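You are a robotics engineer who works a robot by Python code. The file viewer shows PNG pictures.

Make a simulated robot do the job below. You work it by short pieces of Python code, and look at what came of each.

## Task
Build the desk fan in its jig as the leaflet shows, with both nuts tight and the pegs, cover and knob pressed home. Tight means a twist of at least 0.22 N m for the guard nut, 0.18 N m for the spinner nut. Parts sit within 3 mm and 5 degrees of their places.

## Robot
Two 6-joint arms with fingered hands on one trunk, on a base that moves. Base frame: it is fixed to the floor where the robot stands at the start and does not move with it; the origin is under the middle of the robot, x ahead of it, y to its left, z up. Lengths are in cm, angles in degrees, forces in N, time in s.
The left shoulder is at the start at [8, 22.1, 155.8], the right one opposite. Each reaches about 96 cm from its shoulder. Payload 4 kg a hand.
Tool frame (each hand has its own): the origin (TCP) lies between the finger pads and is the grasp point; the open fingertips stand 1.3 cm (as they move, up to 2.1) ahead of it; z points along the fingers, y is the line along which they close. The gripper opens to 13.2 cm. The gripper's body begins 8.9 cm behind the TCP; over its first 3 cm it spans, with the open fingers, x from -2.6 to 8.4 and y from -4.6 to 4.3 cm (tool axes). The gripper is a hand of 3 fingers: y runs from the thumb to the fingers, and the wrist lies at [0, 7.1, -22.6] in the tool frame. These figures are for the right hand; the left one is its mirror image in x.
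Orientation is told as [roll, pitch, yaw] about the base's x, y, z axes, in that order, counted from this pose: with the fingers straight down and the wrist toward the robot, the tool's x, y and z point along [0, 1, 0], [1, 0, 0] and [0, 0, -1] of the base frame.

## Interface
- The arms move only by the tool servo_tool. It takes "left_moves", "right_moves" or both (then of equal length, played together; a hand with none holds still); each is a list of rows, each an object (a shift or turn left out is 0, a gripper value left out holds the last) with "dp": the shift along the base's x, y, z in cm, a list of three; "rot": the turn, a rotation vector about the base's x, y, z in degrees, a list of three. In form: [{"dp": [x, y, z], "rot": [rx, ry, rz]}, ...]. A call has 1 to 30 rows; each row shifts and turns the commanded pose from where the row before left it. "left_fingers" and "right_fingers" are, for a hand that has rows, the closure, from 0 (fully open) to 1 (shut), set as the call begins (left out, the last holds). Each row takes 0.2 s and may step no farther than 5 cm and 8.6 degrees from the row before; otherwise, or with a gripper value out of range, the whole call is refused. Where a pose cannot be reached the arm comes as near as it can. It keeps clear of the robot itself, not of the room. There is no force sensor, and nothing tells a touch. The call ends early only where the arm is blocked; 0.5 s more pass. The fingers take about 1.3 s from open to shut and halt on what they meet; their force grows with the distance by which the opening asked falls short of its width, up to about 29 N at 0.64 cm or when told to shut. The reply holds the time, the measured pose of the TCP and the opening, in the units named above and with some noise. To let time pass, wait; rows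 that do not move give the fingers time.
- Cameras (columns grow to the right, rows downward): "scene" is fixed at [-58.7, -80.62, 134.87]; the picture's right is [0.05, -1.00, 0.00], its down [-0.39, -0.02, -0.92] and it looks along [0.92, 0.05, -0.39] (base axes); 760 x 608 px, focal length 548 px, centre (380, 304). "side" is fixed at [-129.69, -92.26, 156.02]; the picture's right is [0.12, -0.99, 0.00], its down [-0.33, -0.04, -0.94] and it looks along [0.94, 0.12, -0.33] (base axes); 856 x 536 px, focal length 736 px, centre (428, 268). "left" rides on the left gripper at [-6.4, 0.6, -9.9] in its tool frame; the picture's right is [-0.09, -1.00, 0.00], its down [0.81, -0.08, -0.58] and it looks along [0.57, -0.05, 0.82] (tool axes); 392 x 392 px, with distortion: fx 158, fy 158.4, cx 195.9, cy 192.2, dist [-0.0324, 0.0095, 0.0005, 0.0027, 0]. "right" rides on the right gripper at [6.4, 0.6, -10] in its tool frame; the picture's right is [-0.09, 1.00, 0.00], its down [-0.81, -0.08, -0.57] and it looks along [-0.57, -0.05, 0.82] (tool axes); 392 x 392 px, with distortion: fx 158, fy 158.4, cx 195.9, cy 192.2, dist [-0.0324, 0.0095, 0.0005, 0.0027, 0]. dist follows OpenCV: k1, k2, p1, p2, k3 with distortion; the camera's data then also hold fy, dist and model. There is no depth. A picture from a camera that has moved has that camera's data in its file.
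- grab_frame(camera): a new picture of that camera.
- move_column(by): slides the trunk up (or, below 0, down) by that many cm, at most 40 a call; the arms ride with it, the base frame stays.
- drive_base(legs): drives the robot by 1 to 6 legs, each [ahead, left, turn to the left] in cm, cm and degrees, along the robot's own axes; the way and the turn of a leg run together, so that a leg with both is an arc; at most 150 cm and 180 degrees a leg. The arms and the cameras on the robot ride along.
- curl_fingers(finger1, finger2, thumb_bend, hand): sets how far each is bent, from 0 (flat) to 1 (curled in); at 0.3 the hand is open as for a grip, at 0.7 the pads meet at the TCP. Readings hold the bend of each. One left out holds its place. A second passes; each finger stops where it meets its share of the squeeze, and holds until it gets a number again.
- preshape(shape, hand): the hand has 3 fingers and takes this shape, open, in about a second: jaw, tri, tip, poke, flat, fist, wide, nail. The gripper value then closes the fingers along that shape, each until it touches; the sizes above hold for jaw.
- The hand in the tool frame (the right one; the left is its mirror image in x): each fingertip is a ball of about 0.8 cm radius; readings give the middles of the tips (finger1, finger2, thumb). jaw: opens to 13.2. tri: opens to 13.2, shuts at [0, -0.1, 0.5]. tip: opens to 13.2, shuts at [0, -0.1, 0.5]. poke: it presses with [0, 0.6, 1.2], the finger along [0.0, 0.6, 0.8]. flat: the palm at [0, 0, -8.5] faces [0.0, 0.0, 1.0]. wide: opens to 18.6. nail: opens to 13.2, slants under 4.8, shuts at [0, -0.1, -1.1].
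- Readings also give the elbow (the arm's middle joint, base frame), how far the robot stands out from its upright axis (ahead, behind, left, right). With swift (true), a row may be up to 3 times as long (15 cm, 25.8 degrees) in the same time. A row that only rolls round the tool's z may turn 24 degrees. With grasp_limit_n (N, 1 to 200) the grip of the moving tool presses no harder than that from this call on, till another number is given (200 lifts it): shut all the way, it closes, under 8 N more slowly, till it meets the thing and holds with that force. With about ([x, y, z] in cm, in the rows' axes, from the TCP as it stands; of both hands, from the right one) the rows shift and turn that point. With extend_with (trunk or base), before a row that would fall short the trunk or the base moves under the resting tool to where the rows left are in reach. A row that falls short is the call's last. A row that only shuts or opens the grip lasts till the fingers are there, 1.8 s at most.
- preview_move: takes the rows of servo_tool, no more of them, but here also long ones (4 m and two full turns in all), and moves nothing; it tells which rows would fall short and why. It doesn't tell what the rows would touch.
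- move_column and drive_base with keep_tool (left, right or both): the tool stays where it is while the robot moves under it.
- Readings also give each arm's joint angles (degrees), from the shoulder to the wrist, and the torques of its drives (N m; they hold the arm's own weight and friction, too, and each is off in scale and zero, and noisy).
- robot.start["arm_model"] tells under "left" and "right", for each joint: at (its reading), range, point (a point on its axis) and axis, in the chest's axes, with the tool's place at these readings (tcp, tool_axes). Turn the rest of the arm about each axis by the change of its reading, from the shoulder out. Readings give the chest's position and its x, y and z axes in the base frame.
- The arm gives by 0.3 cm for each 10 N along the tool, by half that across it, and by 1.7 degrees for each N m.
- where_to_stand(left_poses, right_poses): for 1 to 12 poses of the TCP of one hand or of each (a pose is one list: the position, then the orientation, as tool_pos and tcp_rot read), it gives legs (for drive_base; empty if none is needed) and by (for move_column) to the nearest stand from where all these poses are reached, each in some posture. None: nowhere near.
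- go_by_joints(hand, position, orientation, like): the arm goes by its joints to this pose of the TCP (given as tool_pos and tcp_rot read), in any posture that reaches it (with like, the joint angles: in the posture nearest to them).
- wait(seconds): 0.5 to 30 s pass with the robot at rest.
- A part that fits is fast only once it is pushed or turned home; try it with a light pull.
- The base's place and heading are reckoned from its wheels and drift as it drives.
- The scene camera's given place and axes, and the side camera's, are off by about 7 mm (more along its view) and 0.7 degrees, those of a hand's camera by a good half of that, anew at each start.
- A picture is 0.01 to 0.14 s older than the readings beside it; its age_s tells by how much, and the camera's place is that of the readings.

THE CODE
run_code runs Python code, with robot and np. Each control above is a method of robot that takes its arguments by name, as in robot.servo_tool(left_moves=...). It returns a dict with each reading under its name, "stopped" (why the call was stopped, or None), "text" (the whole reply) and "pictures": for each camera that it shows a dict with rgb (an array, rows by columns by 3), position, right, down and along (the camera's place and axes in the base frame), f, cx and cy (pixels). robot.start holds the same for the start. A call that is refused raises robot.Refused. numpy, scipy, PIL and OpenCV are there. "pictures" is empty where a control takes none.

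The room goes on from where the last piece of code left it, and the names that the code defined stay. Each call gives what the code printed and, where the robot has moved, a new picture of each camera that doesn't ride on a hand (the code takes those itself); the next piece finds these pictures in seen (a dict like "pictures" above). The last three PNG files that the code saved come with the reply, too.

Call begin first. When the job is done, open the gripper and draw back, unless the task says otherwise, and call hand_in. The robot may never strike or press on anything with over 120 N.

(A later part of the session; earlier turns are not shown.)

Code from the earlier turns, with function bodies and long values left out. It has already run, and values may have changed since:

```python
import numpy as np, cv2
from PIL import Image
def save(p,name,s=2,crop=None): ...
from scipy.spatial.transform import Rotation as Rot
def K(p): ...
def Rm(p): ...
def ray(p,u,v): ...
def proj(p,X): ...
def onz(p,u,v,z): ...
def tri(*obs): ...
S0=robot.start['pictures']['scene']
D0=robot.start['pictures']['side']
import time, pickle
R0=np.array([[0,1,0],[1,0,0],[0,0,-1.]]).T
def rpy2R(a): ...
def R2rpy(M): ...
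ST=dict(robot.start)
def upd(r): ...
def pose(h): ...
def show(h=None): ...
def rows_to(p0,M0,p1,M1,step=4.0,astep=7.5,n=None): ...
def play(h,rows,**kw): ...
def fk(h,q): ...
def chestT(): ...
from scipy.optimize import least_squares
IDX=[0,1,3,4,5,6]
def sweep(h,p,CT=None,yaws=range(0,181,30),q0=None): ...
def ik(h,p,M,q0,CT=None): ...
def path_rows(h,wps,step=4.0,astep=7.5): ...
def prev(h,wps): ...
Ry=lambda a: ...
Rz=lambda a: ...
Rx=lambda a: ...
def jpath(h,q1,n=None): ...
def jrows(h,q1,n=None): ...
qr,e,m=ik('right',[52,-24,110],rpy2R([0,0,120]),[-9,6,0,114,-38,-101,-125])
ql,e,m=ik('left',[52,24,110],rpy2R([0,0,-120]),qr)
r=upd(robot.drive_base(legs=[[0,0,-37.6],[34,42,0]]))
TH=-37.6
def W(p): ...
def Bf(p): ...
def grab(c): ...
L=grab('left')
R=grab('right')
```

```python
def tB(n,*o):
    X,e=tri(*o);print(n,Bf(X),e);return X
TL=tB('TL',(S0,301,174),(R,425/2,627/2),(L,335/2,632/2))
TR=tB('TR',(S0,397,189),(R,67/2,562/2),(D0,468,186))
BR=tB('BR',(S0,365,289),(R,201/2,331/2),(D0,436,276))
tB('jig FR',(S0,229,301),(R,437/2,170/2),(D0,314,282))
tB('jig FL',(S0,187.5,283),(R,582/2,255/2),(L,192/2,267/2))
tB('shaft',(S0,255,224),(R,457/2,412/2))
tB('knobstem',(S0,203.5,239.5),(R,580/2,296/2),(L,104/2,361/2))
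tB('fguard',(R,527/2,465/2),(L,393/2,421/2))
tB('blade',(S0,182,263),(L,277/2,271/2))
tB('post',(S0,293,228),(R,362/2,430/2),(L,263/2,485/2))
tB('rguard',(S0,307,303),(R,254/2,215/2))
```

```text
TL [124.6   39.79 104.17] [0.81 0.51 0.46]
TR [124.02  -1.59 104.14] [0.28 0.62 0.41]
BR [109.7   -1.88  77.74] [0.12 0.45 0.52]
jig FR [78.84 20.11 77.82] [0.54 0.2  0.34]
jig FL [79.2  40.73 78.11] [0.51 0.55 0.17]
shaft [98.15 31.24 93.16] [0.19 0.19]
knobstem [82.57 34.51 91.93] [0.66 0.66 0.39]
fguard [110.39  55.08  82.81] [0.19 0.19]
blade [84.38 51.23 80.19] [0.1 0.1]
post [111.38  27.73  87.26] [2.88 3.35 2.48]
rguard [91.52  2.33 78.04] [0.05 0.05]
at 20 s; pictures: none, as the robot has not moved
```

```python
CAMP={'right':np.array([6.4,0.6,-10.]),'left':np.array([-6.4,0.6,-9.9])}
def camR_nom(h,p):  # camera axes in tool frame (rows: right, down, along)
    return Rm(p)@p['tM']
CAMR={'right':camR_nom('right',R),'left':camR_nom('left',L)}
print(CAMR, R['tM'].T@(R['position']-R['tp']),L['tM'].T@(L['position']-L['tp']))
def OB(yaw,tilt=0,tilt_dir=0):
    # tool orientation in bench frame: yaw, then fingers tilted by tilt toward bench direction tilt_dir
    return Rz(TH)@Rz(tilt_dir)@Ry(-tilt)@Rz(-tilt_dir)@Rz(yaw)@R0
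def check(h,wps,CT=None,q=None,verbose=True,start=None):
    p,M=start if start else pose(h);q=np.array(ST[h+'_joint angles'] if q is None else q,float);worst=(0,999)
    for p1,M1 in wps:
        rv=Rot.from_matrix(M1@M.T).as_rotvec();n=int(max(2,np.linalg.norm(p1-p)/6,np.degrees(np.linalg.norm(rv))/15))
        for i in range(1,n+1):
            q,e,m=ik(h,p+(p1-p)*i/n,Rot.from_rotvec(rv*i/n).as_matrix()@M,q,CT);worst=(max(worst[0],e),min(worst[1],m))
        if verbose:print(q.round(0),round(e,2),round(m))
        p,M=p1,M1
    return worst
def CTdz(dz=0,d=(0,0)):
    T=chestT();T[2,3]+=dz;T[:3,3]+=W([d[0],d[1],0]);return T
M=OB(90,22)
for dz in(0,-10,-15):
    print(dz,check('right',[(W([104,10,108]),M),(W([111,9,97]),M),(W([113,30,101]),M),(W([106,9,88]),M)],CTdz(dz)))
print(Bf(onz(S0,174,452,0)),Bf(onz(S0,342,587,0)))
```

```text
{'right': array([[-0.09,  1.  ,  0.  ],
       [-0.82, -0.07, -0.57],
       [-0.57, -0.05,  0.82]]), 'left': array([[-0.09, -1.  , -0.  ],
       [ 0.82, -0.08, -0.57],
       [ 0.57, -0.06,  0.82]])} [  6.37   0.77 -10.06] [-6.55  0.59 -9.96]
[  3.  26.   0.  79. -39. -83. -88.] 0.0 32
[  4.  46.   0.  24. -48. -57. -63.] 0.0 22
[-15.  56.   0.  12. -48. -68. -48.] 0.99 10
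[  4.  44.   0.  12. -57. -47. -49.] 0.8 10
0 (np.float64(0.9914956097697846), np.float64(10.087472180026444))
[  3.  30.   0.  89. -39. -94. -97.] 0.0 21
[  4.  39.   0.  56. -40. -74. -81.] 0.0 41
[-15.  48.   0.  45. -44. -86. -66.] 0.0 29
[  4.  30.   0.  56. -42. -67. -76.] 0.0 48
-10 (np.float64(6.627874298563538e-11), np.float64(9.81663666983394))
[   3.   33.    0.   93.  -39.  -99. -101.] 0.0 16
[  4.  39.   0.  64. -39. -80. -87.] 0.0 35
[-15.  48.   0.  53. -44. -92. -72.] 0.0 23
[  4.  29.   0.  66. -40. -74. -82.] 0.0 41
-15 (np.float64(1.802906768145767e-11), np.float64(4.041824524060601))
[80.96 72.01  0.  ] [ 80.2 -18.8   0. ]
at 20 s; pictures: none, as the robot has not moved
```

```python
def go(h,*wps,step=4.0,astep=7.5,chk=True,**kw):
    wps=[(np.array(p,float),M) for p,M in wps]
    if chk:
        e,m=check(h,wps,verbose=False)
        if e>0.3 or m<1.0: print('NOT MOVED: ik err %.2f margin %.1f'%(e,m));raise RuntimeError('unreachable')
    return play(h,path_rows(h,wps,step,astep),**kw)
def sb(h=None):
    for a in ([h] if h else ['left','right']):
        p,M=pose(a);print(a,'t',ST['t'],'B',Bf(p),'rpy',R2rpy(Rz(-TH)@M),'open',ST[a+'_opening'],'q',np.array(ST[a+'_joint angles'])[IDX])
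def rect(p,O,ex,ey,w,hh,ppc):
    # rectified view on plane O+ex*a+ey*b
    a,b=np.meshgrid(np.arange(int(w*ppc))/ppc,np.arange(int(hh*ppc))/ppc)
    X=O+a[...,None]*ex+b[...,None]*ey
    c=(X.reshape(-1,3)-p['position'])@Rm(p).T
    x=c[:,0]/c[:,2];y=c[:,1]/c[:,2];k1,k2,p1,p2,k3=p.get('dist',np.zeros(5));r2=x*x+y*y;g=1+k1*r2+k2*r2*r2
    xd=x*g+2*p1*x*y+p2*(r2+2*x*x);yd=y*g+p1*(r2+2*y*y)+2*p2*x*y
    u=p['f']*xd+p['cx'];v=p.get('fy',p['f'])*yd+p['cy'];u[c[:,2]<0.1]=-9
    return cv2.remap(np.ascontiguousarray(p['rgb']),u.reshape(a.shape).astype('f4'),v.reshape(a.shape).astype('f4'),cv2.INTER_CUBIC)
M=OB(90,22)
go('right',(W([104,10,116]),M))
upd(robot.move_column(by=-10));sb()
go('right',(W([114,9,99]),M));sb('right')
R1=grab('right')
lex=W([0,-1,0]);ley=W([-0.483,0,-0.875]);LO=W([124.3,39.8,104.15])
Image.fromarray(rect(R1,LO,lex,ley,42,31,24)).save('a.png');save(R1,'r.png')
```

```text
left t 23.6 B [ 86.35  65.91 100.19] rpy [  -0.1   -0.1 -120.3] open 13.17 q [  -5.7    7.8  112.   -36.4  -98.6 -126.8]
right t 23.6 B [104.03   9.86 106.21] rpy [-22.1   0.   90.3] open 13.19 q [  2.9  28.4  89.4 -38.7 -92.3 -95.8]
right t 25.0 B [113.74   9.07  98.85] rpy [-21.5   0.   89.6] open 13.19 q [  3.1  44.3  49.4 -40.6 -74.2 -80.4]
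at 25 s; pictures: scene, side, a.png, r.png
```

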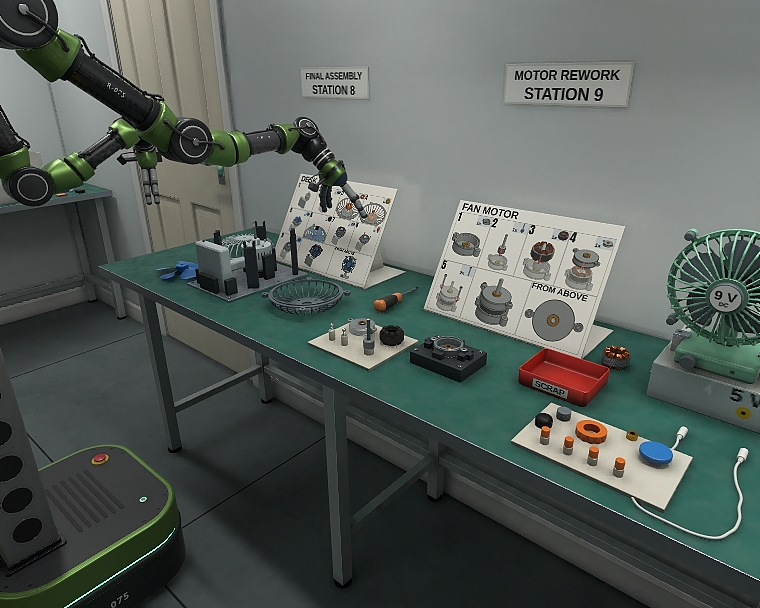

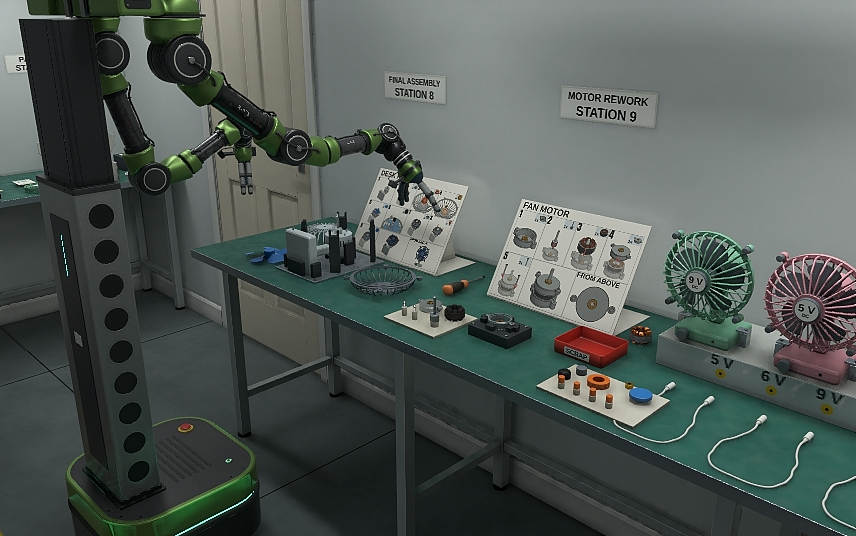

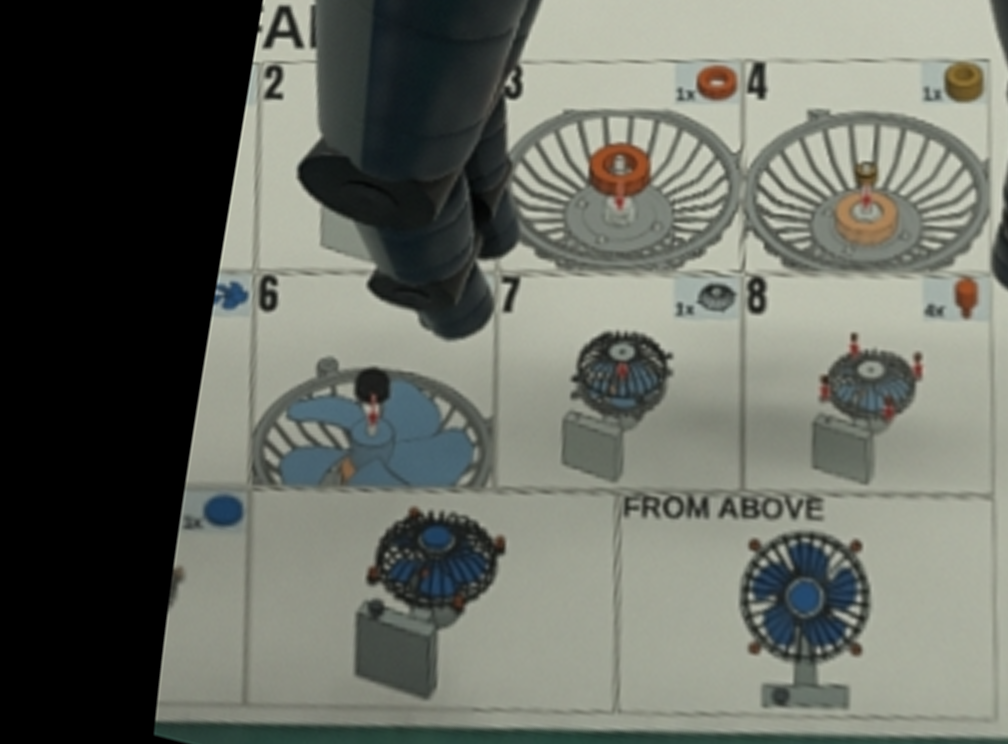

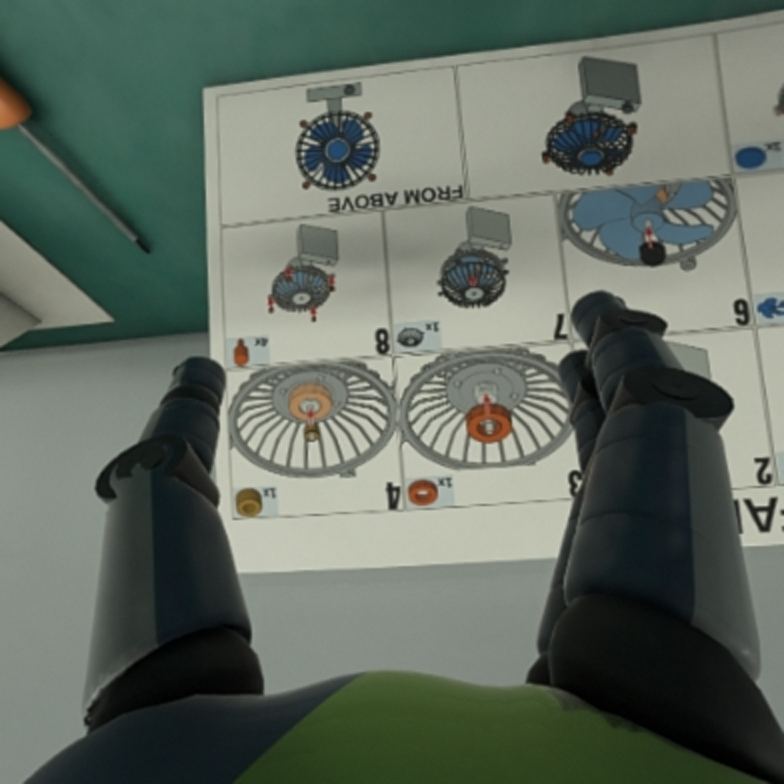

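```python
go('right',(W([114,9,102]),M),(W([114,28,102]),M));
go('right',(W([116,29,99]),M));sb('right')
R2=grab('right')
Image.fromarray(rect(R2,LO,lex,ley,30,31,32)).save('a.png');save(R2,'r.png')
```

```text
right t 28.0 B [116.16  28.96  99.13] rpy [-22.3   0.   90. ] open 13.19 q [-14.   59.7  19.6 -46.  -74.8 -57.2]
at 28 s; pictures: scene, side, a.png, r.png
```

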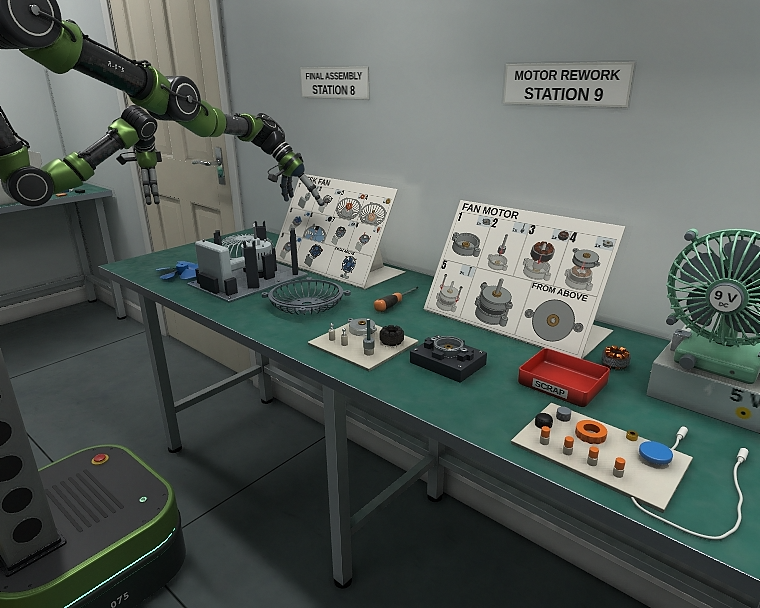

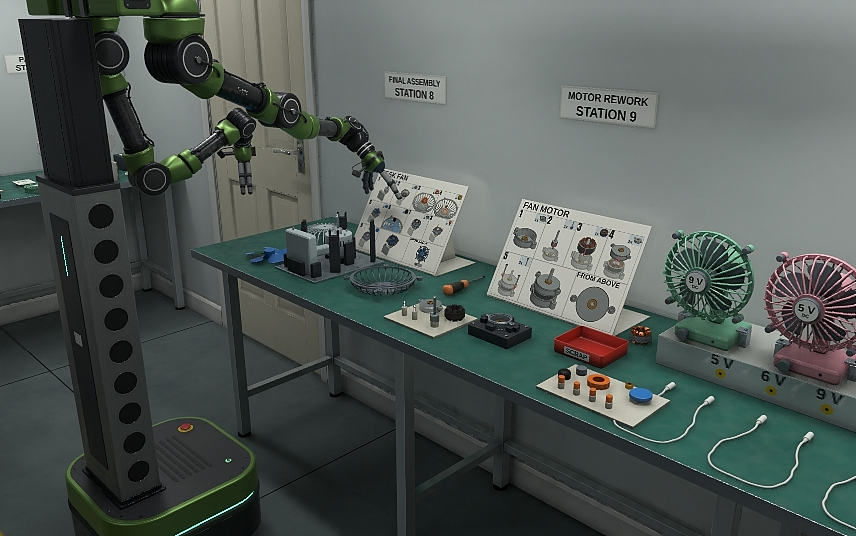

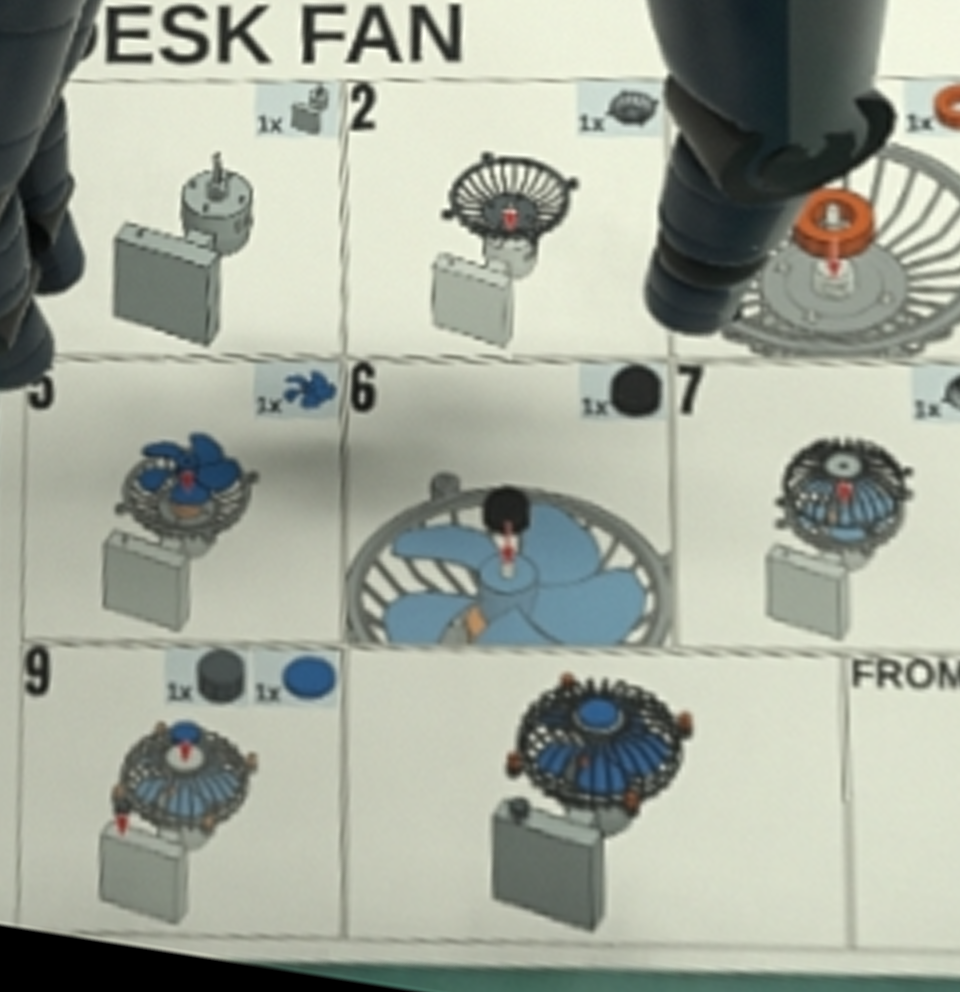

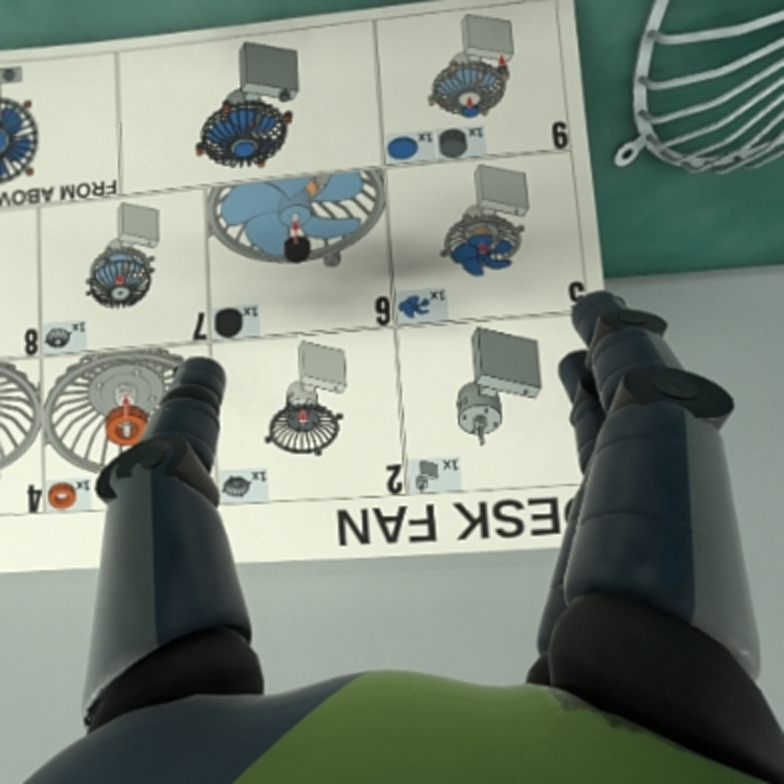

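```python
VR=[R1,R2]
def settle(h,t=0.5):
    upd(robot.wait(seconds=t))
def snap(h):
    settle(h);return grab(h)
go('right',(W([108,28,104]),M))
for p,o in [([100,29,103],(100,5)),([98,31,99],(120,0)),([98,31,102],(150,0)),([102,33,101],(85,5)),([96,24,102],(140,10)),([104,20,101],(100,12))]:
    go('right',(W(p),OB(*o)));VR.append(snap('right'));sb('right')
def mont(ps,s=1.5,cols=3,crop=None):
    ims=[(p['rgb'] if isinstance(p,dict) else p) for p in ps]
    if crop: ims=[i[crop[1]:crop[3],crop[0]:crop[2]] for i in ims]
    ims=[cv2.resize(np.ascontiguousarray(i),None,fx=s,fy=s,interpolation=cv2.INTER_CUBIC) for i in ims]
    while len(ims)%cols: ims.append(np.zeros_like(ims[0]))
    return np.vstack([np.hstack(ims[i:i+cols]) for i in range(0,len(ims),cols)])
Image.fromarray(mont(VR[2:],1.3)).save('a.png');save(VR[3],'r.png',3)
```

```text
right t 31.1 B [100.02  28.96 102.94] rpy [-4.9  1.  99.8] open 13.19 q [ -16.7   33.    78.5  -43.4 -106.5  -96.4]
right t 32.9 B [98.09 31.06 98.89] rpy [  0.   -0.1 120.3] open 13.19 q [ -18.5   28.4   79.7  -39.3  -96.2 -110.5]
right t 34.8 B [ 98.12  30.86 102.13] rpy [  0.1   0.  149.9] open 13.19 q [ -16.5   24.9   90.9  -27.8  -86.2 -139.1]
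right t 37.6 B [101.9   33.09 100.93] rpy [-5.3 -0.4 84.8] open 13.19 q [ -19.4   40.5   62.2  -40.7 -111.2  -76.1]
right t 40.4 B [ 95.97  24.01 102.07] rpy [ -6.4   7.8 139.7] open 13.19 q [ -11.3   14.8  103.4  -32.1  -81.3 -132.6]
right t 42.8 B [103.88  19.91 100.84] rpy [-11.6   1.9 100. ] open 13.19 q [ -7.2  30.9  77.6 -41.3 -92.9 -97. ]
at 43 s; pictures: scene, side, a.png, r.png
```

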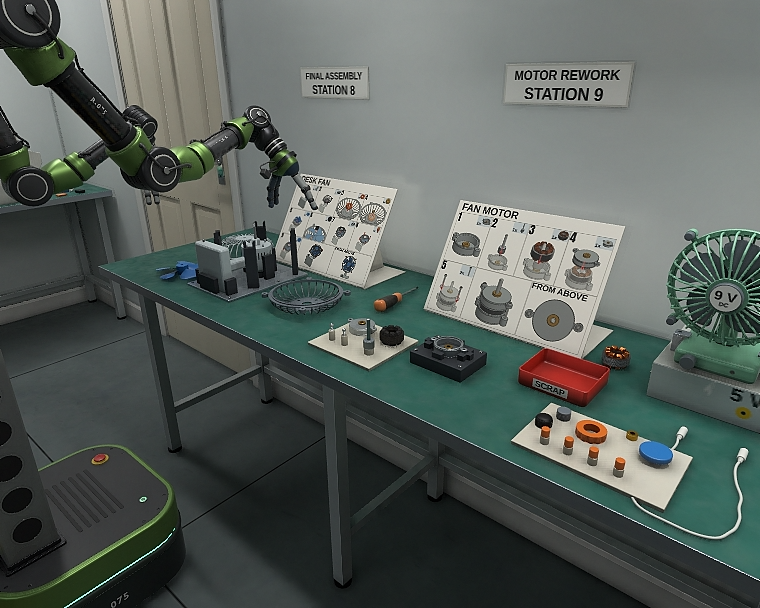

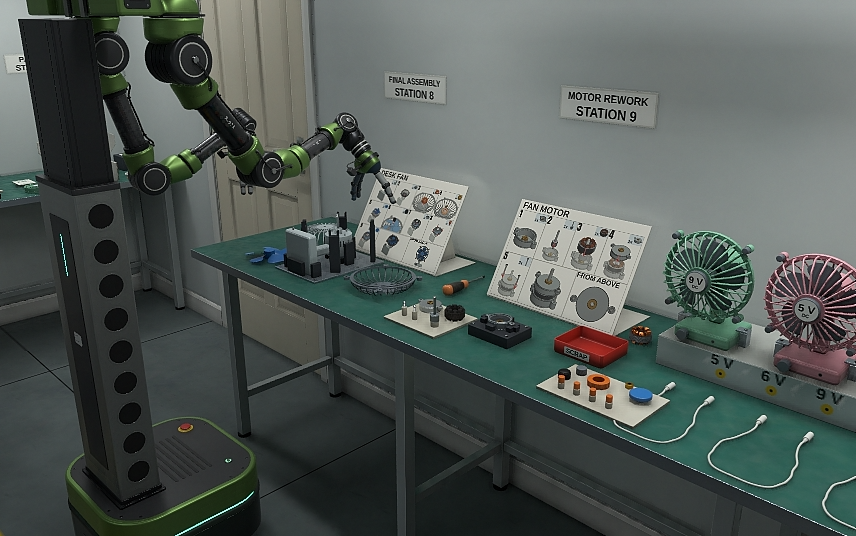

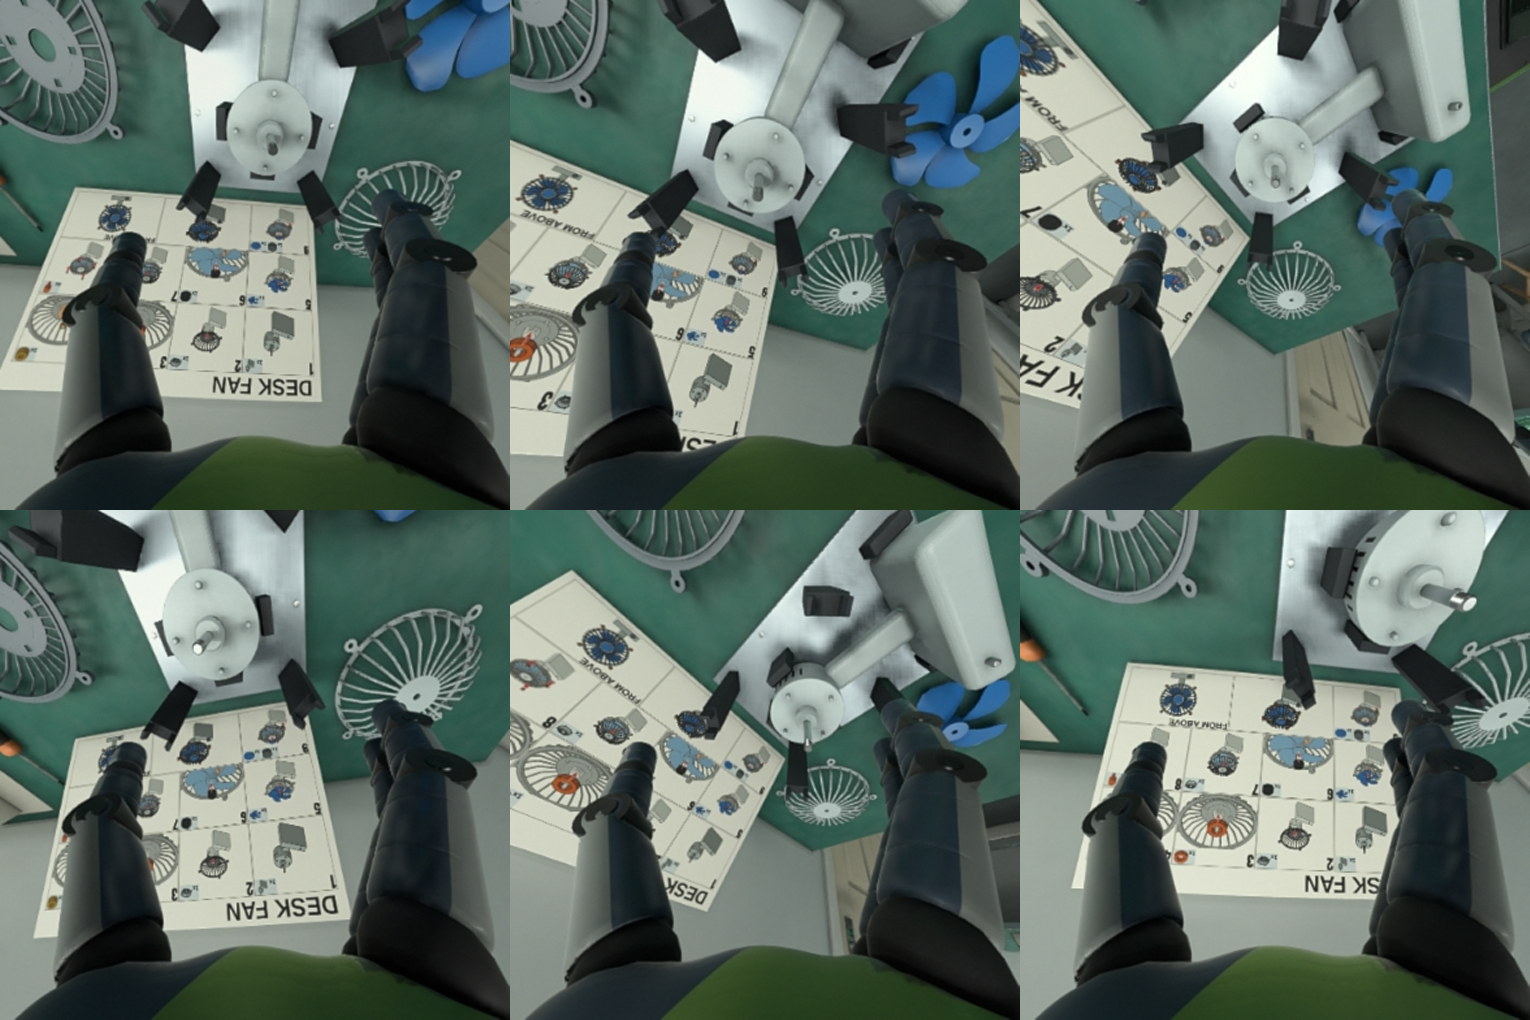

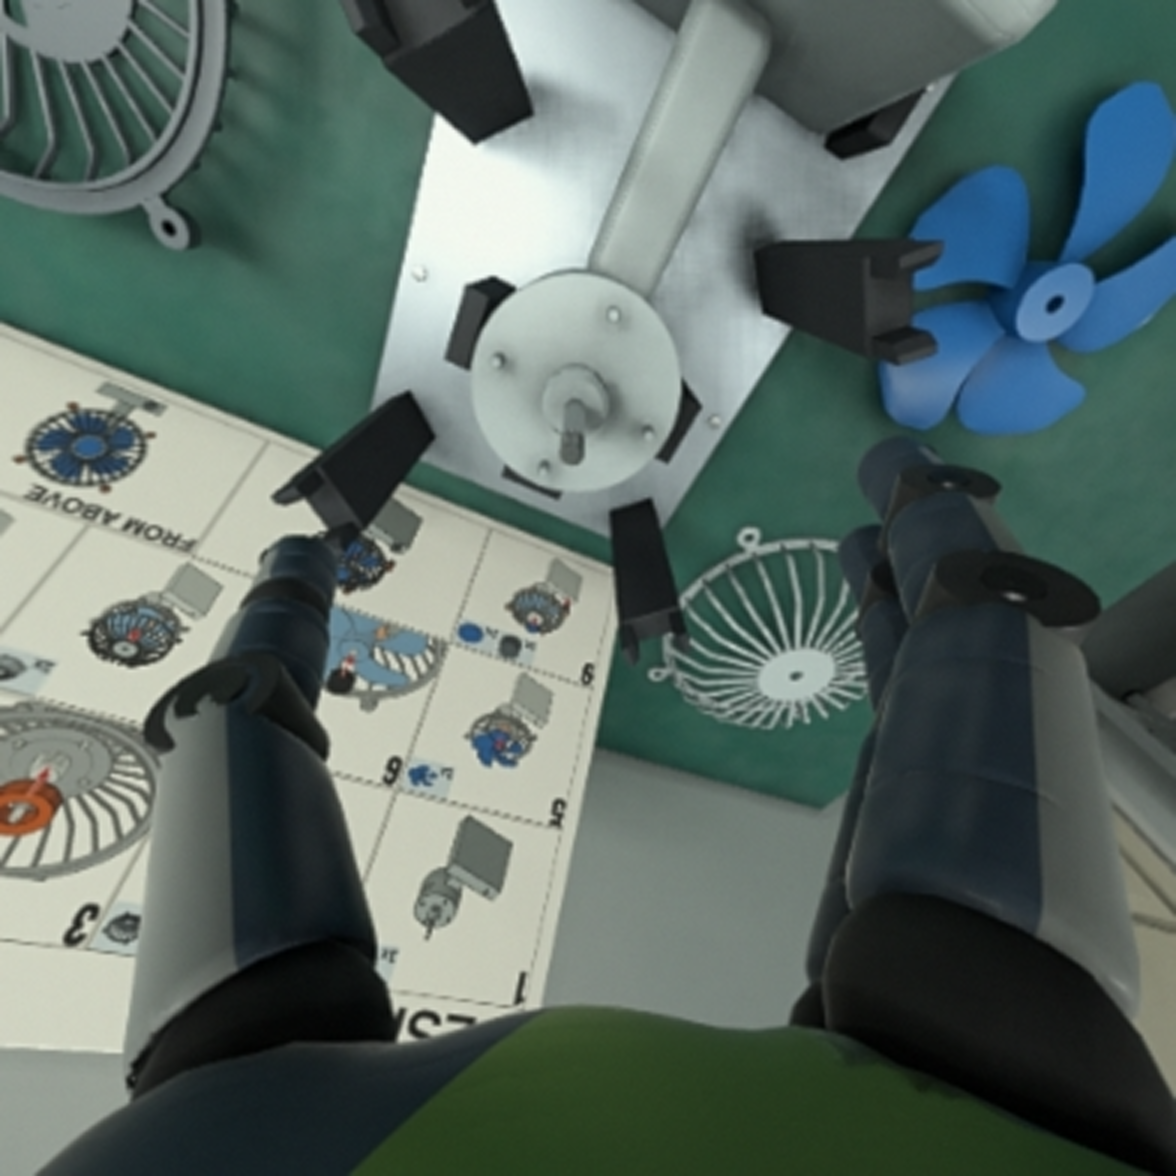

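```python
go('right',(W([100,15,104]),OB(110,10)))
for p,o in [([106,12,102],(75,25)),([108,14,103],(90,40)),([104,8,103],(130,30)),([103,4,103],(160,30)),([102,0,103],(140,25,50)),([104,20,104],(100,30,-40)),([108,18,106],(60,35)),([104,10,100],(110,15)),([100,10,106],(155,5))]:
    try:
        go('right',(W(p),OB(*o)));VR.append(snap('right'));sb('right')
    except RuntimeError: pass
go('right',(W([92,0,104]),OB(130,0)))
VL=[]
go('left',(W([92,56,105]),OB(-120,10)))
for p,o in [([104,38,104],(-100,20)),([108,30,103],(-90,35)),([104,38,103],(-130,30)),([103,40,103],(-160,30)),([102,42,103],(-140,25,-50)),([104,30,104],(-100,30,30)),([108,32,106],(-65,35)),([100,33,102],(-110,8)),([98,33,102],(-150,0)),([98,31,99.5],(-120,0))]:
    try:
        go('left',(W(p),OB(*o)));VL.append(snap('left'));sb('left')
    except RuntimeError: pass
go('left',(W([96,42,104]),OB(-120,5)),(W([90,62,102]),OB(-125,0)))
Image.fromarray(mont(VR[8:]+VL,0.8,5)).save('a.png')
```

```text
right t 46.1 B [106.02  11.99 102.03] rpy [-24.6  -6.4  76.4] open 13.19 q [  0.9  30.3  79.6 -38.3 -94.6 -75.8]
right t 47.8 B [107.89  14.11 102.97] rpy [-39.9  -0.2  89.8] open 13.19 q [ -1.6  22.2  87.5 -42.4 -75.7 -75.5]
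right t 50.1 B [103.79   7.83 103.14] rpy [-23.7  18.7 126. ] open 13.19 q [   7.8   15.8   96.9  -27.8  -55.7 -125.6]
NOT MOVED: ik err 0.00 margin -2.2
right t 52.1 B [102.15   0.03 102.91] rpy [-25.    0.  140.2] open 13.19 q [  24.9   26.8   85.6    9.4  -67.2 -156.1]
right t 54.7 B [103.98  20.05 103.91] rpy [-20.3  22.6  96.1] open 13.19 q [-15.1  26.9  80.9 -64.2 -90.1 -88.7]
right t 57.2 B [108.05  17.98 106.15] rpy [-31.  -16.5  64.4] open 13.19 q [  -4.7   32.2   82.4  -35.7 -102.6  -56.4]
right t 59.8 B [103.97   9.96  99.96] rpy [-14.5   4.7 109.2] open 13.19 q [   3.4   26.1   82.7  -35.8  -78.1 -110.4]
right t 62.3 B [ 99.9    9.99 105.82] rpy [ -1.7   4.7 154.9] open 13.19 q [   7.6   23.9   98.1  -10.9  -78.4 -164.3]
left t 68.4 B [104.11  37.93 104.19] rpy [ 19.7   3.3 -99. ] open 13.17 q [ -31.8   42.4   61.3  -48.  -100.9  -71. ]
left t 70.9 B [108.01  29.85 102.85] rpy [ 34.9   0.2 -90.1] open 13.17 q [-37.8  54.3  32.8 -51.1 -91.  -38.1]
left t 74.0 B [104.04  38.04 103.1 ] rpy [  23.9   18.7 -125.9] open 13.17 q [-33.9  29.7  75.5 -57.3 -78.1 -88.4]
left t 76.2 B [103.    40.06 102.87] rpy [  11.    28.1 -157.4] open 13.17 q [ -31.1   21.1   87.   -50.5  -58.8 -117.7]
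left t 78.2 B [101.91  41.98 103.16] rpy [  25.2    0.2 -139.9] open 13.17 q [ -21.7   24.    90.1  -25.6  -74.9 -110.8]
NOT MOVED: ik err 1.15 margin 10.1
left t 81.3 B [108.14  31.97 105.78] rpy [ 32.4 -14.2 -69. ] open 13.17 q [ -34.7   54.3   40.6  -38.  -102.7  -24.6]
left t 83.8 B [ 99.93  33.05 101.93] rpy [   7.6    2.6 -109.9] open 13.17 q [ -35.7   45.9   53.5  -44.  -101.8  -79.7]
left t 86.0 B [ 97.94  32.99 102.03] rpy [  -0.2    0.2 -150. ] open 13.17 q [ -34.8   38.4   68.   -35.9  -87.4 -119.4]
left t 88.2 B [97.94 31.07 99.55] rpy [   0.1   -0.1 -119.8] open 13.17 q [-36.7  48.2  46.  -40.  -97.5 -86.9]
at 91 s; pictures: scene, side, a.png
```

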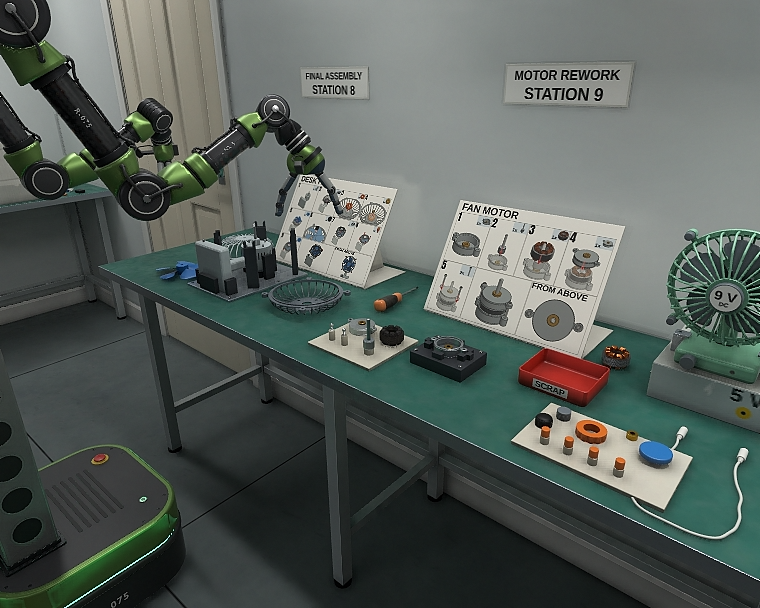

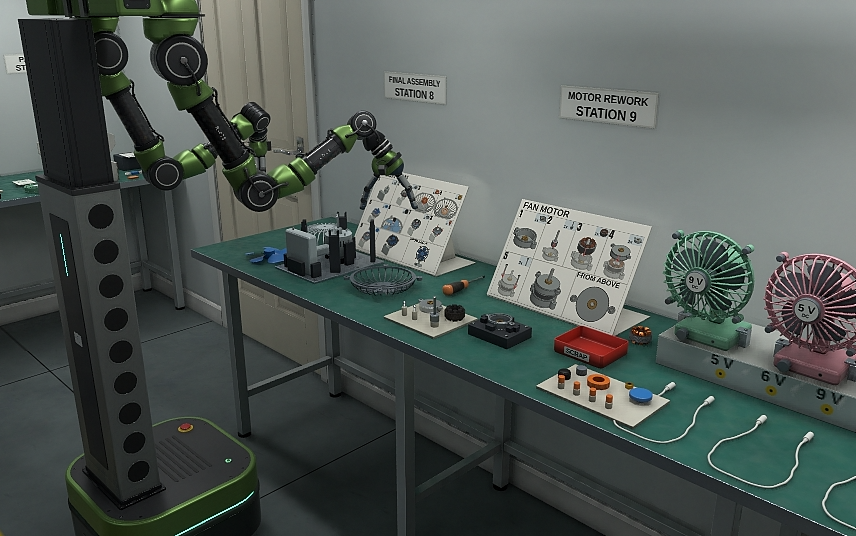

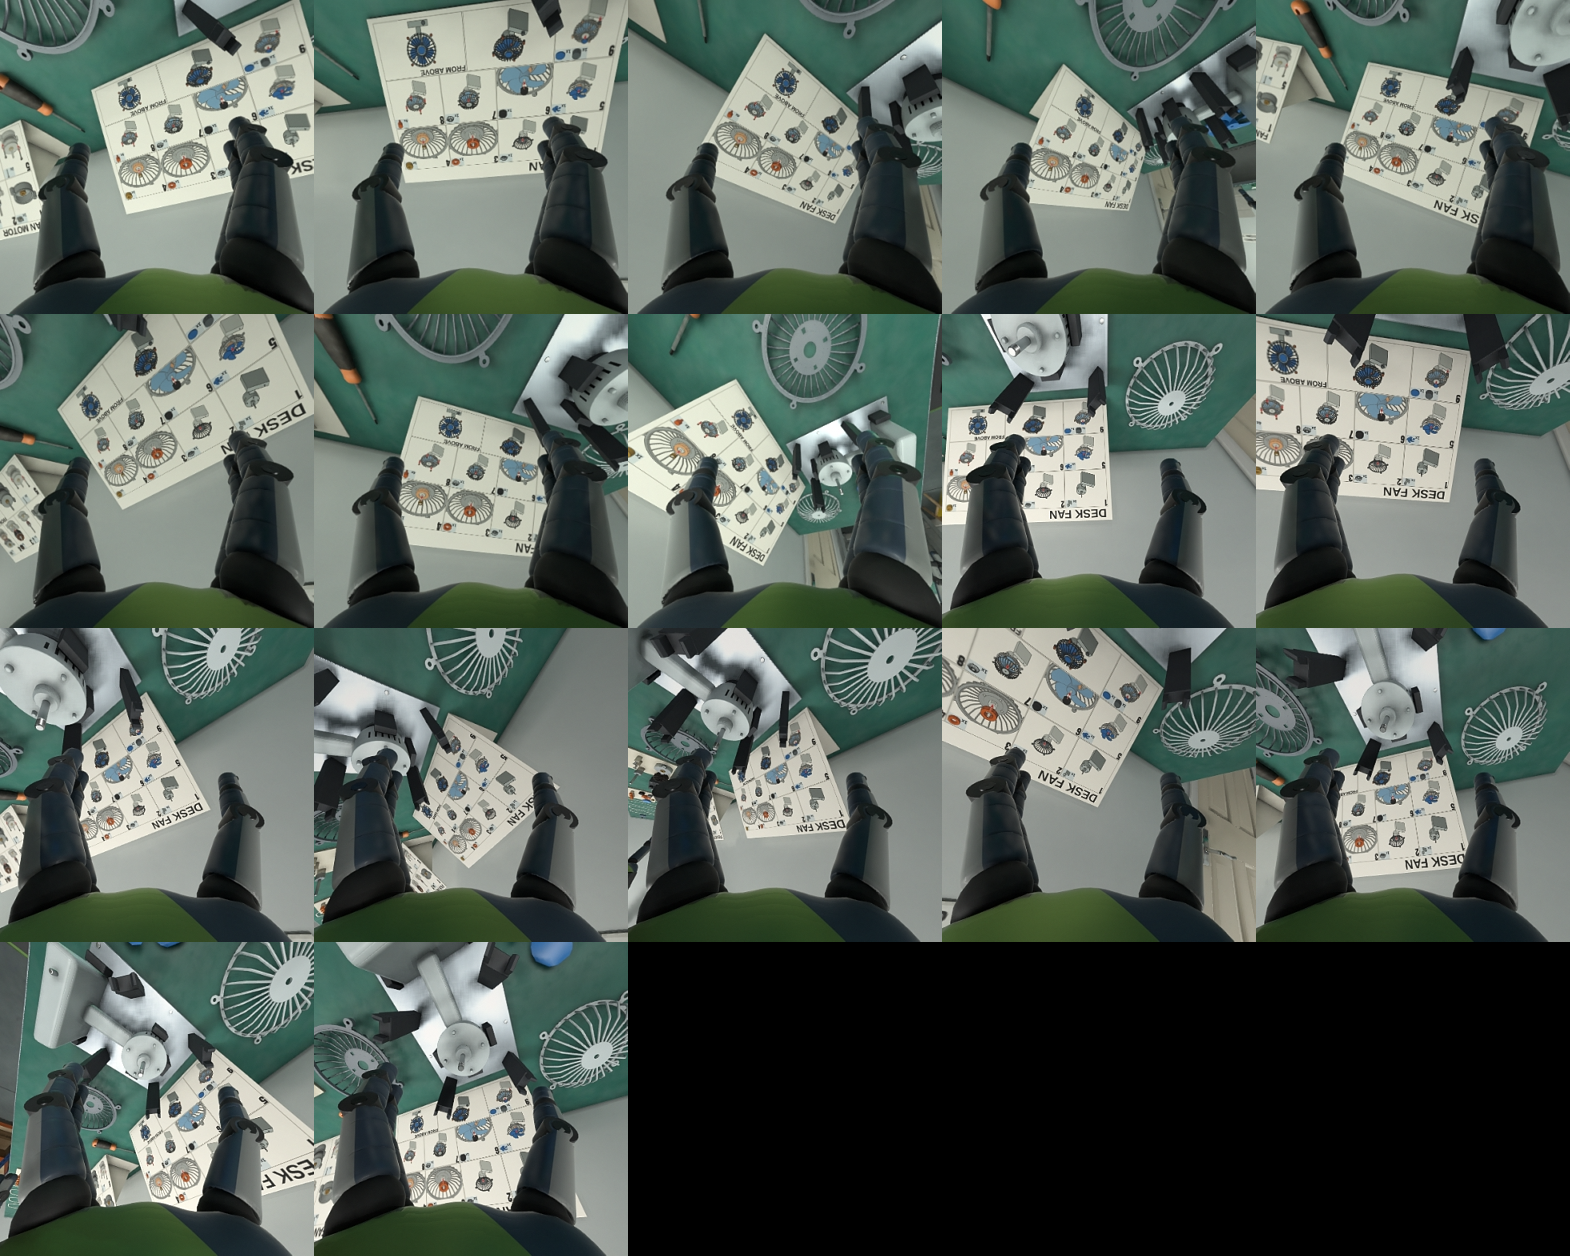

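```python
for h,V in(('right',VR),('left',VL)):
    a=np.array([np.r_[p['tM'].T@(p['position']-p['tp']),Rot.from_matrix(Rm(p)@p['tM']@CAMR[h].T).as_rotvec(degrees=True)] for p in V])
    print(h,a.mean(0).round(3),a.std(0).round(3))
    CAMP[h]=a.mean(0)[:3];CAMR[h]=Rot.from_rotvec(a.mean(0)[3:],degrees=True).as_matrix()@CAMR[h]
    for p in V:p['h']=h
PPC=12
def gray(im): return cv2.cvtColor(im,cv2.COLOR_RGB2GRAY).astype('f4')
def subpix(c):
    _,mx,_,(x,y)=cv2.minMaxLoc(c)
    if x==0 or y==0 or x==c.shape[1]-1 or y==c.shape[0]-1: return None
    dx=0.5*(c[y,x-1]-c[y,x+1])/(c[y,x-1]-2*c[y,x]+c[y,x+1]);dy=0.5*(c[y-1,x]-c[y+1,x])/(c[y-1,x]-2*c[y,x]+c[y+1,x])
    return x+dx,y+dy,mx
def match_all(views,refs,LO,lex,ley,sr=12,hw=14):
    rs=[cv2.GaussianBlur(gray(rect(p,LO,lex,ley,42,31,PPC)),(0,0),1.3) for p in views]
    obs=[];pts=[]
    for ri,(x0,x1) in refs:
        ref=rs[ri];mask=np.zeros(ref.shape,np.uint8);mask[10:-20,int(x0*PPC):int(x1*PPC)]=1
        dark=(cv2.blur(ref,(15,15))<70).astype(np.uint8);mask[cv2.dilate(dark,np.ones((41,41),np.uint8))>0]=0
        cs=cv2.goodFeaturesToTrack(ref,70,0.03,14,mask=mask,blockSize=11)[:,0].astype(int)
        for x,y in cs:
            if min(x,y)<hw+sr or x>ref.shape[1]-hw-sr-1 or y>ref.shape[0]-hw-sr-1: continue
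            t=ref[y-hw:y+hw+1,x-hw:x+hw+1];o=[]
            for vi,im in enumerate(rs):
                s=subpix(cv2.matchTemplate(im[y-hw-sr:y+hw+sr+1,x-hw-sr:x+hw+sr+1],t,cv2.TM_CCOEFF_NORMED))
                if s and s[2]>0.9:
                    X=LO+lex*(x+s[0]-sr)/PPC+ley*(y+s[1]-sr)/PPC
                    o.append((vi,len(pts),*proj(views[vi],X)[0]))
            if len(o)>=5: obs+=o;pts.append([x/PPC,y/PPC])
    return np.array(obs),np.array(pts)
VA=VR+VL
obs,pts=match_all(VA,[(0,(14,42)),(1,(0,22))],LO,lex,ley)
print(len(pts),np.bincount(obs[:,0].astype(int)))
```

```text
right [ 6.35  0.65 -9.98  0.08  0.05 -0.16] [0.08 0.07 0.08 0.1  0.07 0.08]
left [ -6.38   0.57 -10.     0.1    0.21   0.07] [0.06 0.08 0.09 0.07 0.04 0.07]
116 [ 78  85  74  44  40  64  69  90  97 105  97 102  95  99  87  81  70  90  89  99  82  82  81  82  91]
at 91 s; pictures: none, as the robot has not moved
```

```python
from scipy.sparse import lil_matrix
DIST=np.array(R['dist']);
def pj(c):
    x=c[:,0]/c[:,2];y=c[:,1]/c[:,2];k1,k2,p1,p2,k3=DIST;r2=x*x+y*y;g=1+k1*r2+k2*r2*r2
    return np.c_[158*(x*g+2*p1*x*y+p2*(r2+2*x*x))+195.9,158.4*(y*g+p1*(r2+2*y*y)+2*p2*x*y)+192.2]
for p in VA:
    p.setdefault('raw',(np.array(p['position']),Rm(p)))
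def base_pose(p,mode):
    if mode=='cam': return p['raw']
    return p['tp']+p['tM']@CAMP[p['h']],CAMR[p['h']]@p['tM'].T
def BA(views,obs,pts,LO,lex,ley,mode,sp=0.07,sa=0.08):
    nv=len(views);npt=len(pts);vi=obs[:,0].astype(int);pi=obs[:,1].astype(int);hi=np.array([0 if p['h']=='right' else 1 for p in views])
    P0=np.array([base_pose(p,mode)[0] for p in views]);C0=np.array([base_pose(p,mode)[1] for p in views]);ln=np.cross(lex,ley)
    def unpack(x):
        m=x[:12].reshape(2,6);pl=x[12:15];v=x[15:15+6*nv].reshape(nv,6);ab=x[15+6*nv:].reshape(npt,2)
        P=P0+np.einsum('nji,nj->ni',C0,m[hi,:3])+v[:,:3]
        C=Rot.from_rotvec(m[hi,3:]+v[:,3:],degrees=True).as_matrix()@C0
        X=LO+ab[:,:1]*lex+ab[:,1:]*ley+(pl[0]+pl[1]*ab[:,:1]/20+pl[2]*ab[:,1:]/20)*ln
        return m,pl,v,P,C,X
    def f(x):
        m,pl,v,P,C,X=unpack(x)
        r=(pj(np.einsum('nij,nj->ni',C[vi],X[pi]-P[vi]))-obs[:,2:]).ravel()/0.3
        r=np.sign(r)*np.sqrt(2*4*(np.sqrt(1+r*r/4)-1))
        return np.r_[r,(v/np.r_[[sp]*3,[sa]*3]).ravel(),(m/0.6).ravel()]
    x0=np.r_[np.zeros(15+6*nv),pts.ravel()]
    s=least_squares(f,x0,max_nfev=25)
    m,pl,v,P,C,X=unpack(s.x);cov=np.linalg.inv(s.jac.T@s.jac)
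    r=pj(np.einsum('nij,nj->ni',C[vi],X[pi]-P[vi]))-obs[:,2:]
    print(mode,'cost',s.cost,'rms',np.sqrt((r**2).mean()),'med',np.median(abs(r)));print(m.round(3),np.sqrt(np.diag(cov)[:12]).round(3),pl,'view sd',v.std(0).round(3))
    return m,pl,v,P,C,X
np.set_printoptions(precision=3)
t=time.time();o1=BA(VA,obs,pts,LO,lex,ley,'cam');o2=BA(VA,obs,pts,LO,lex,ley,'tool');print(time.time()-t)
```

```text
cam cost 262.1745557163348 rms 0.13020918728335765 med 0.04652563038602864
[[ 0.152  0.18   0.192  0.37   0.074 -0.386]
 [ 0.303  0.048 -0.225  0.223 -0.28   0.199]] [0.039 0.052 0.058 0.047 0.054 0.062 0.047 0.058 0.061 0.055 0.06  0.065] [ 0.559 -0.344 -0.36 ] view sd [0.05  0.041 0.048 0.044 0.04  0.048]
tool cost 268.94102053576637 rms 0.13013833832698715 med 0.045894514445208756
[[ 0.182  0.081  0.249  0.418  0.069 -0.479]
 [ 0.312 -0.017 -0.18   0.213 -0.282  0.089]] [0.039 0.052 0.058 0.047 0.054 0.062 0.047 0.058 0.061 0.055 0.06  0.065] [ 0.568 -0.348 -0.347] view sd [0.046 0.042 0.056 0.052 0.042 0.052]
6.689067840576172
at 91 s; pictures: none, as the robot has not moved
```

```python
def setcam(p,P,C):
    p['position']=np.array(P);p['right'],p['down'],p['along']=C
MC={'right':(o1[0][0]+o2[0][0])/2,'left':(o1[0][1]+o2[0][1])/2}
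CP={h:CAMP[h]+CAMR[h].T@MC[h][:3] for h in MC};CR={h:Rot.from_rotvec(MC[h][3:],degrees=True).as_matrix()@CAMR[h] for h in MC}
print(CP)
for i,p in enumerate(VA):
    setcam(p,(o1[3][i]+o2[3][i])/2,Rot.from_matrix([o1[4][i],o2[4][i]]).mean().as_matrix())
LX=(o1[5]+o2[5])/2
# leaflet plane refit
A_=np.c_[np.ones(len(pts)),pts];co=np.linalg.lstsq(A_,LX,rcond=None)[0];LO,lex,ley=co;print(Bf(LO),Bf(lex),Bf(ley))
def grab(c):
    p=robot.grab_frame(camera=c)['pictures'][c]
    if c in('left','right'):
        p['h']=c;tp,tM=pose(c)
        M2=Rm(p).T@CAMR[c];p2=np.array(p['position'])-M2@CAMP[c]
        tM=Rot.from_matrix([tM,M2]).mean().as_matrix();tp=(tp+p2)/2
        p['tp'],p['tM']=tp,tM;setcam(p,tp+tM@CP[c],CR[c]@tM.T)
    return p
def top(p,c,z,half=5,ppc=30,grid=True):
    # top view in bench frame, u up, v left
    im=rect(p,W([c[0]+half,c[1]+half,z]),W([0,-1,0])-W([0,0,0]),W([-1,0,0])-W([0,0,0]),2*half,2*half,ppc).copy()
    if grid:
        n=im.shape[0];m=int(half*ppc)
        for k in range(-int(half),int(half)+1):
            q=int(m+k*ppc)
            for a in(0,n-6):
                cv2.line(im,(q,a),(q,a+6),(255,255,0),1);cv2.line(im,(a,q),(a+6,q),(255,255,0),1)
        cv2.drawMarker(im,(m,m),(255,0,0),cv2.MARKER_CROSS,10,1)
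    return im
def zoom(p,X,hw=30,s=8,marks=None):
    u,v=proj(p,X)[0];u0,v0=int(round(u))-hw,int(round(v))-hw
    A=np.array([[s,0,-u0*s],[0,s,-v0*s]],float)
    im=cv2.warpAffine(np.ascontiguousarray(p['rgb']),A,(2*hw*s,2*hw*s),flags=cv2.INTER_CUBIC)
    if marks is not None:
        for a,b in proj(p,marks): cv2.circle(im,(int(round((a-u0)*s)),int(round((b-v0)*s))),1,(255,0,0),-1)
    cv2.putText(im,'%d,%d'%(u0,v0),(3,12),0,0.45,(255,255,0),1)
    return im
Image.fromarray(mont([zoom(VA[i],W([98.2,31.2,89.5]),50,5) for i in(2,3,5,6,7,18)],1,3)).save('a.png')
```

```text
{'right': array([ 6.1  ,  0.79 , -9.874]), 'left': array([ -6.51 ,   0.278, -10.175])}
[124.802  39.707 103.897] [-0.016 -0.994  0.007] [-0.486  0.008 -0.845]
at 91 s; pictures: a.png
```

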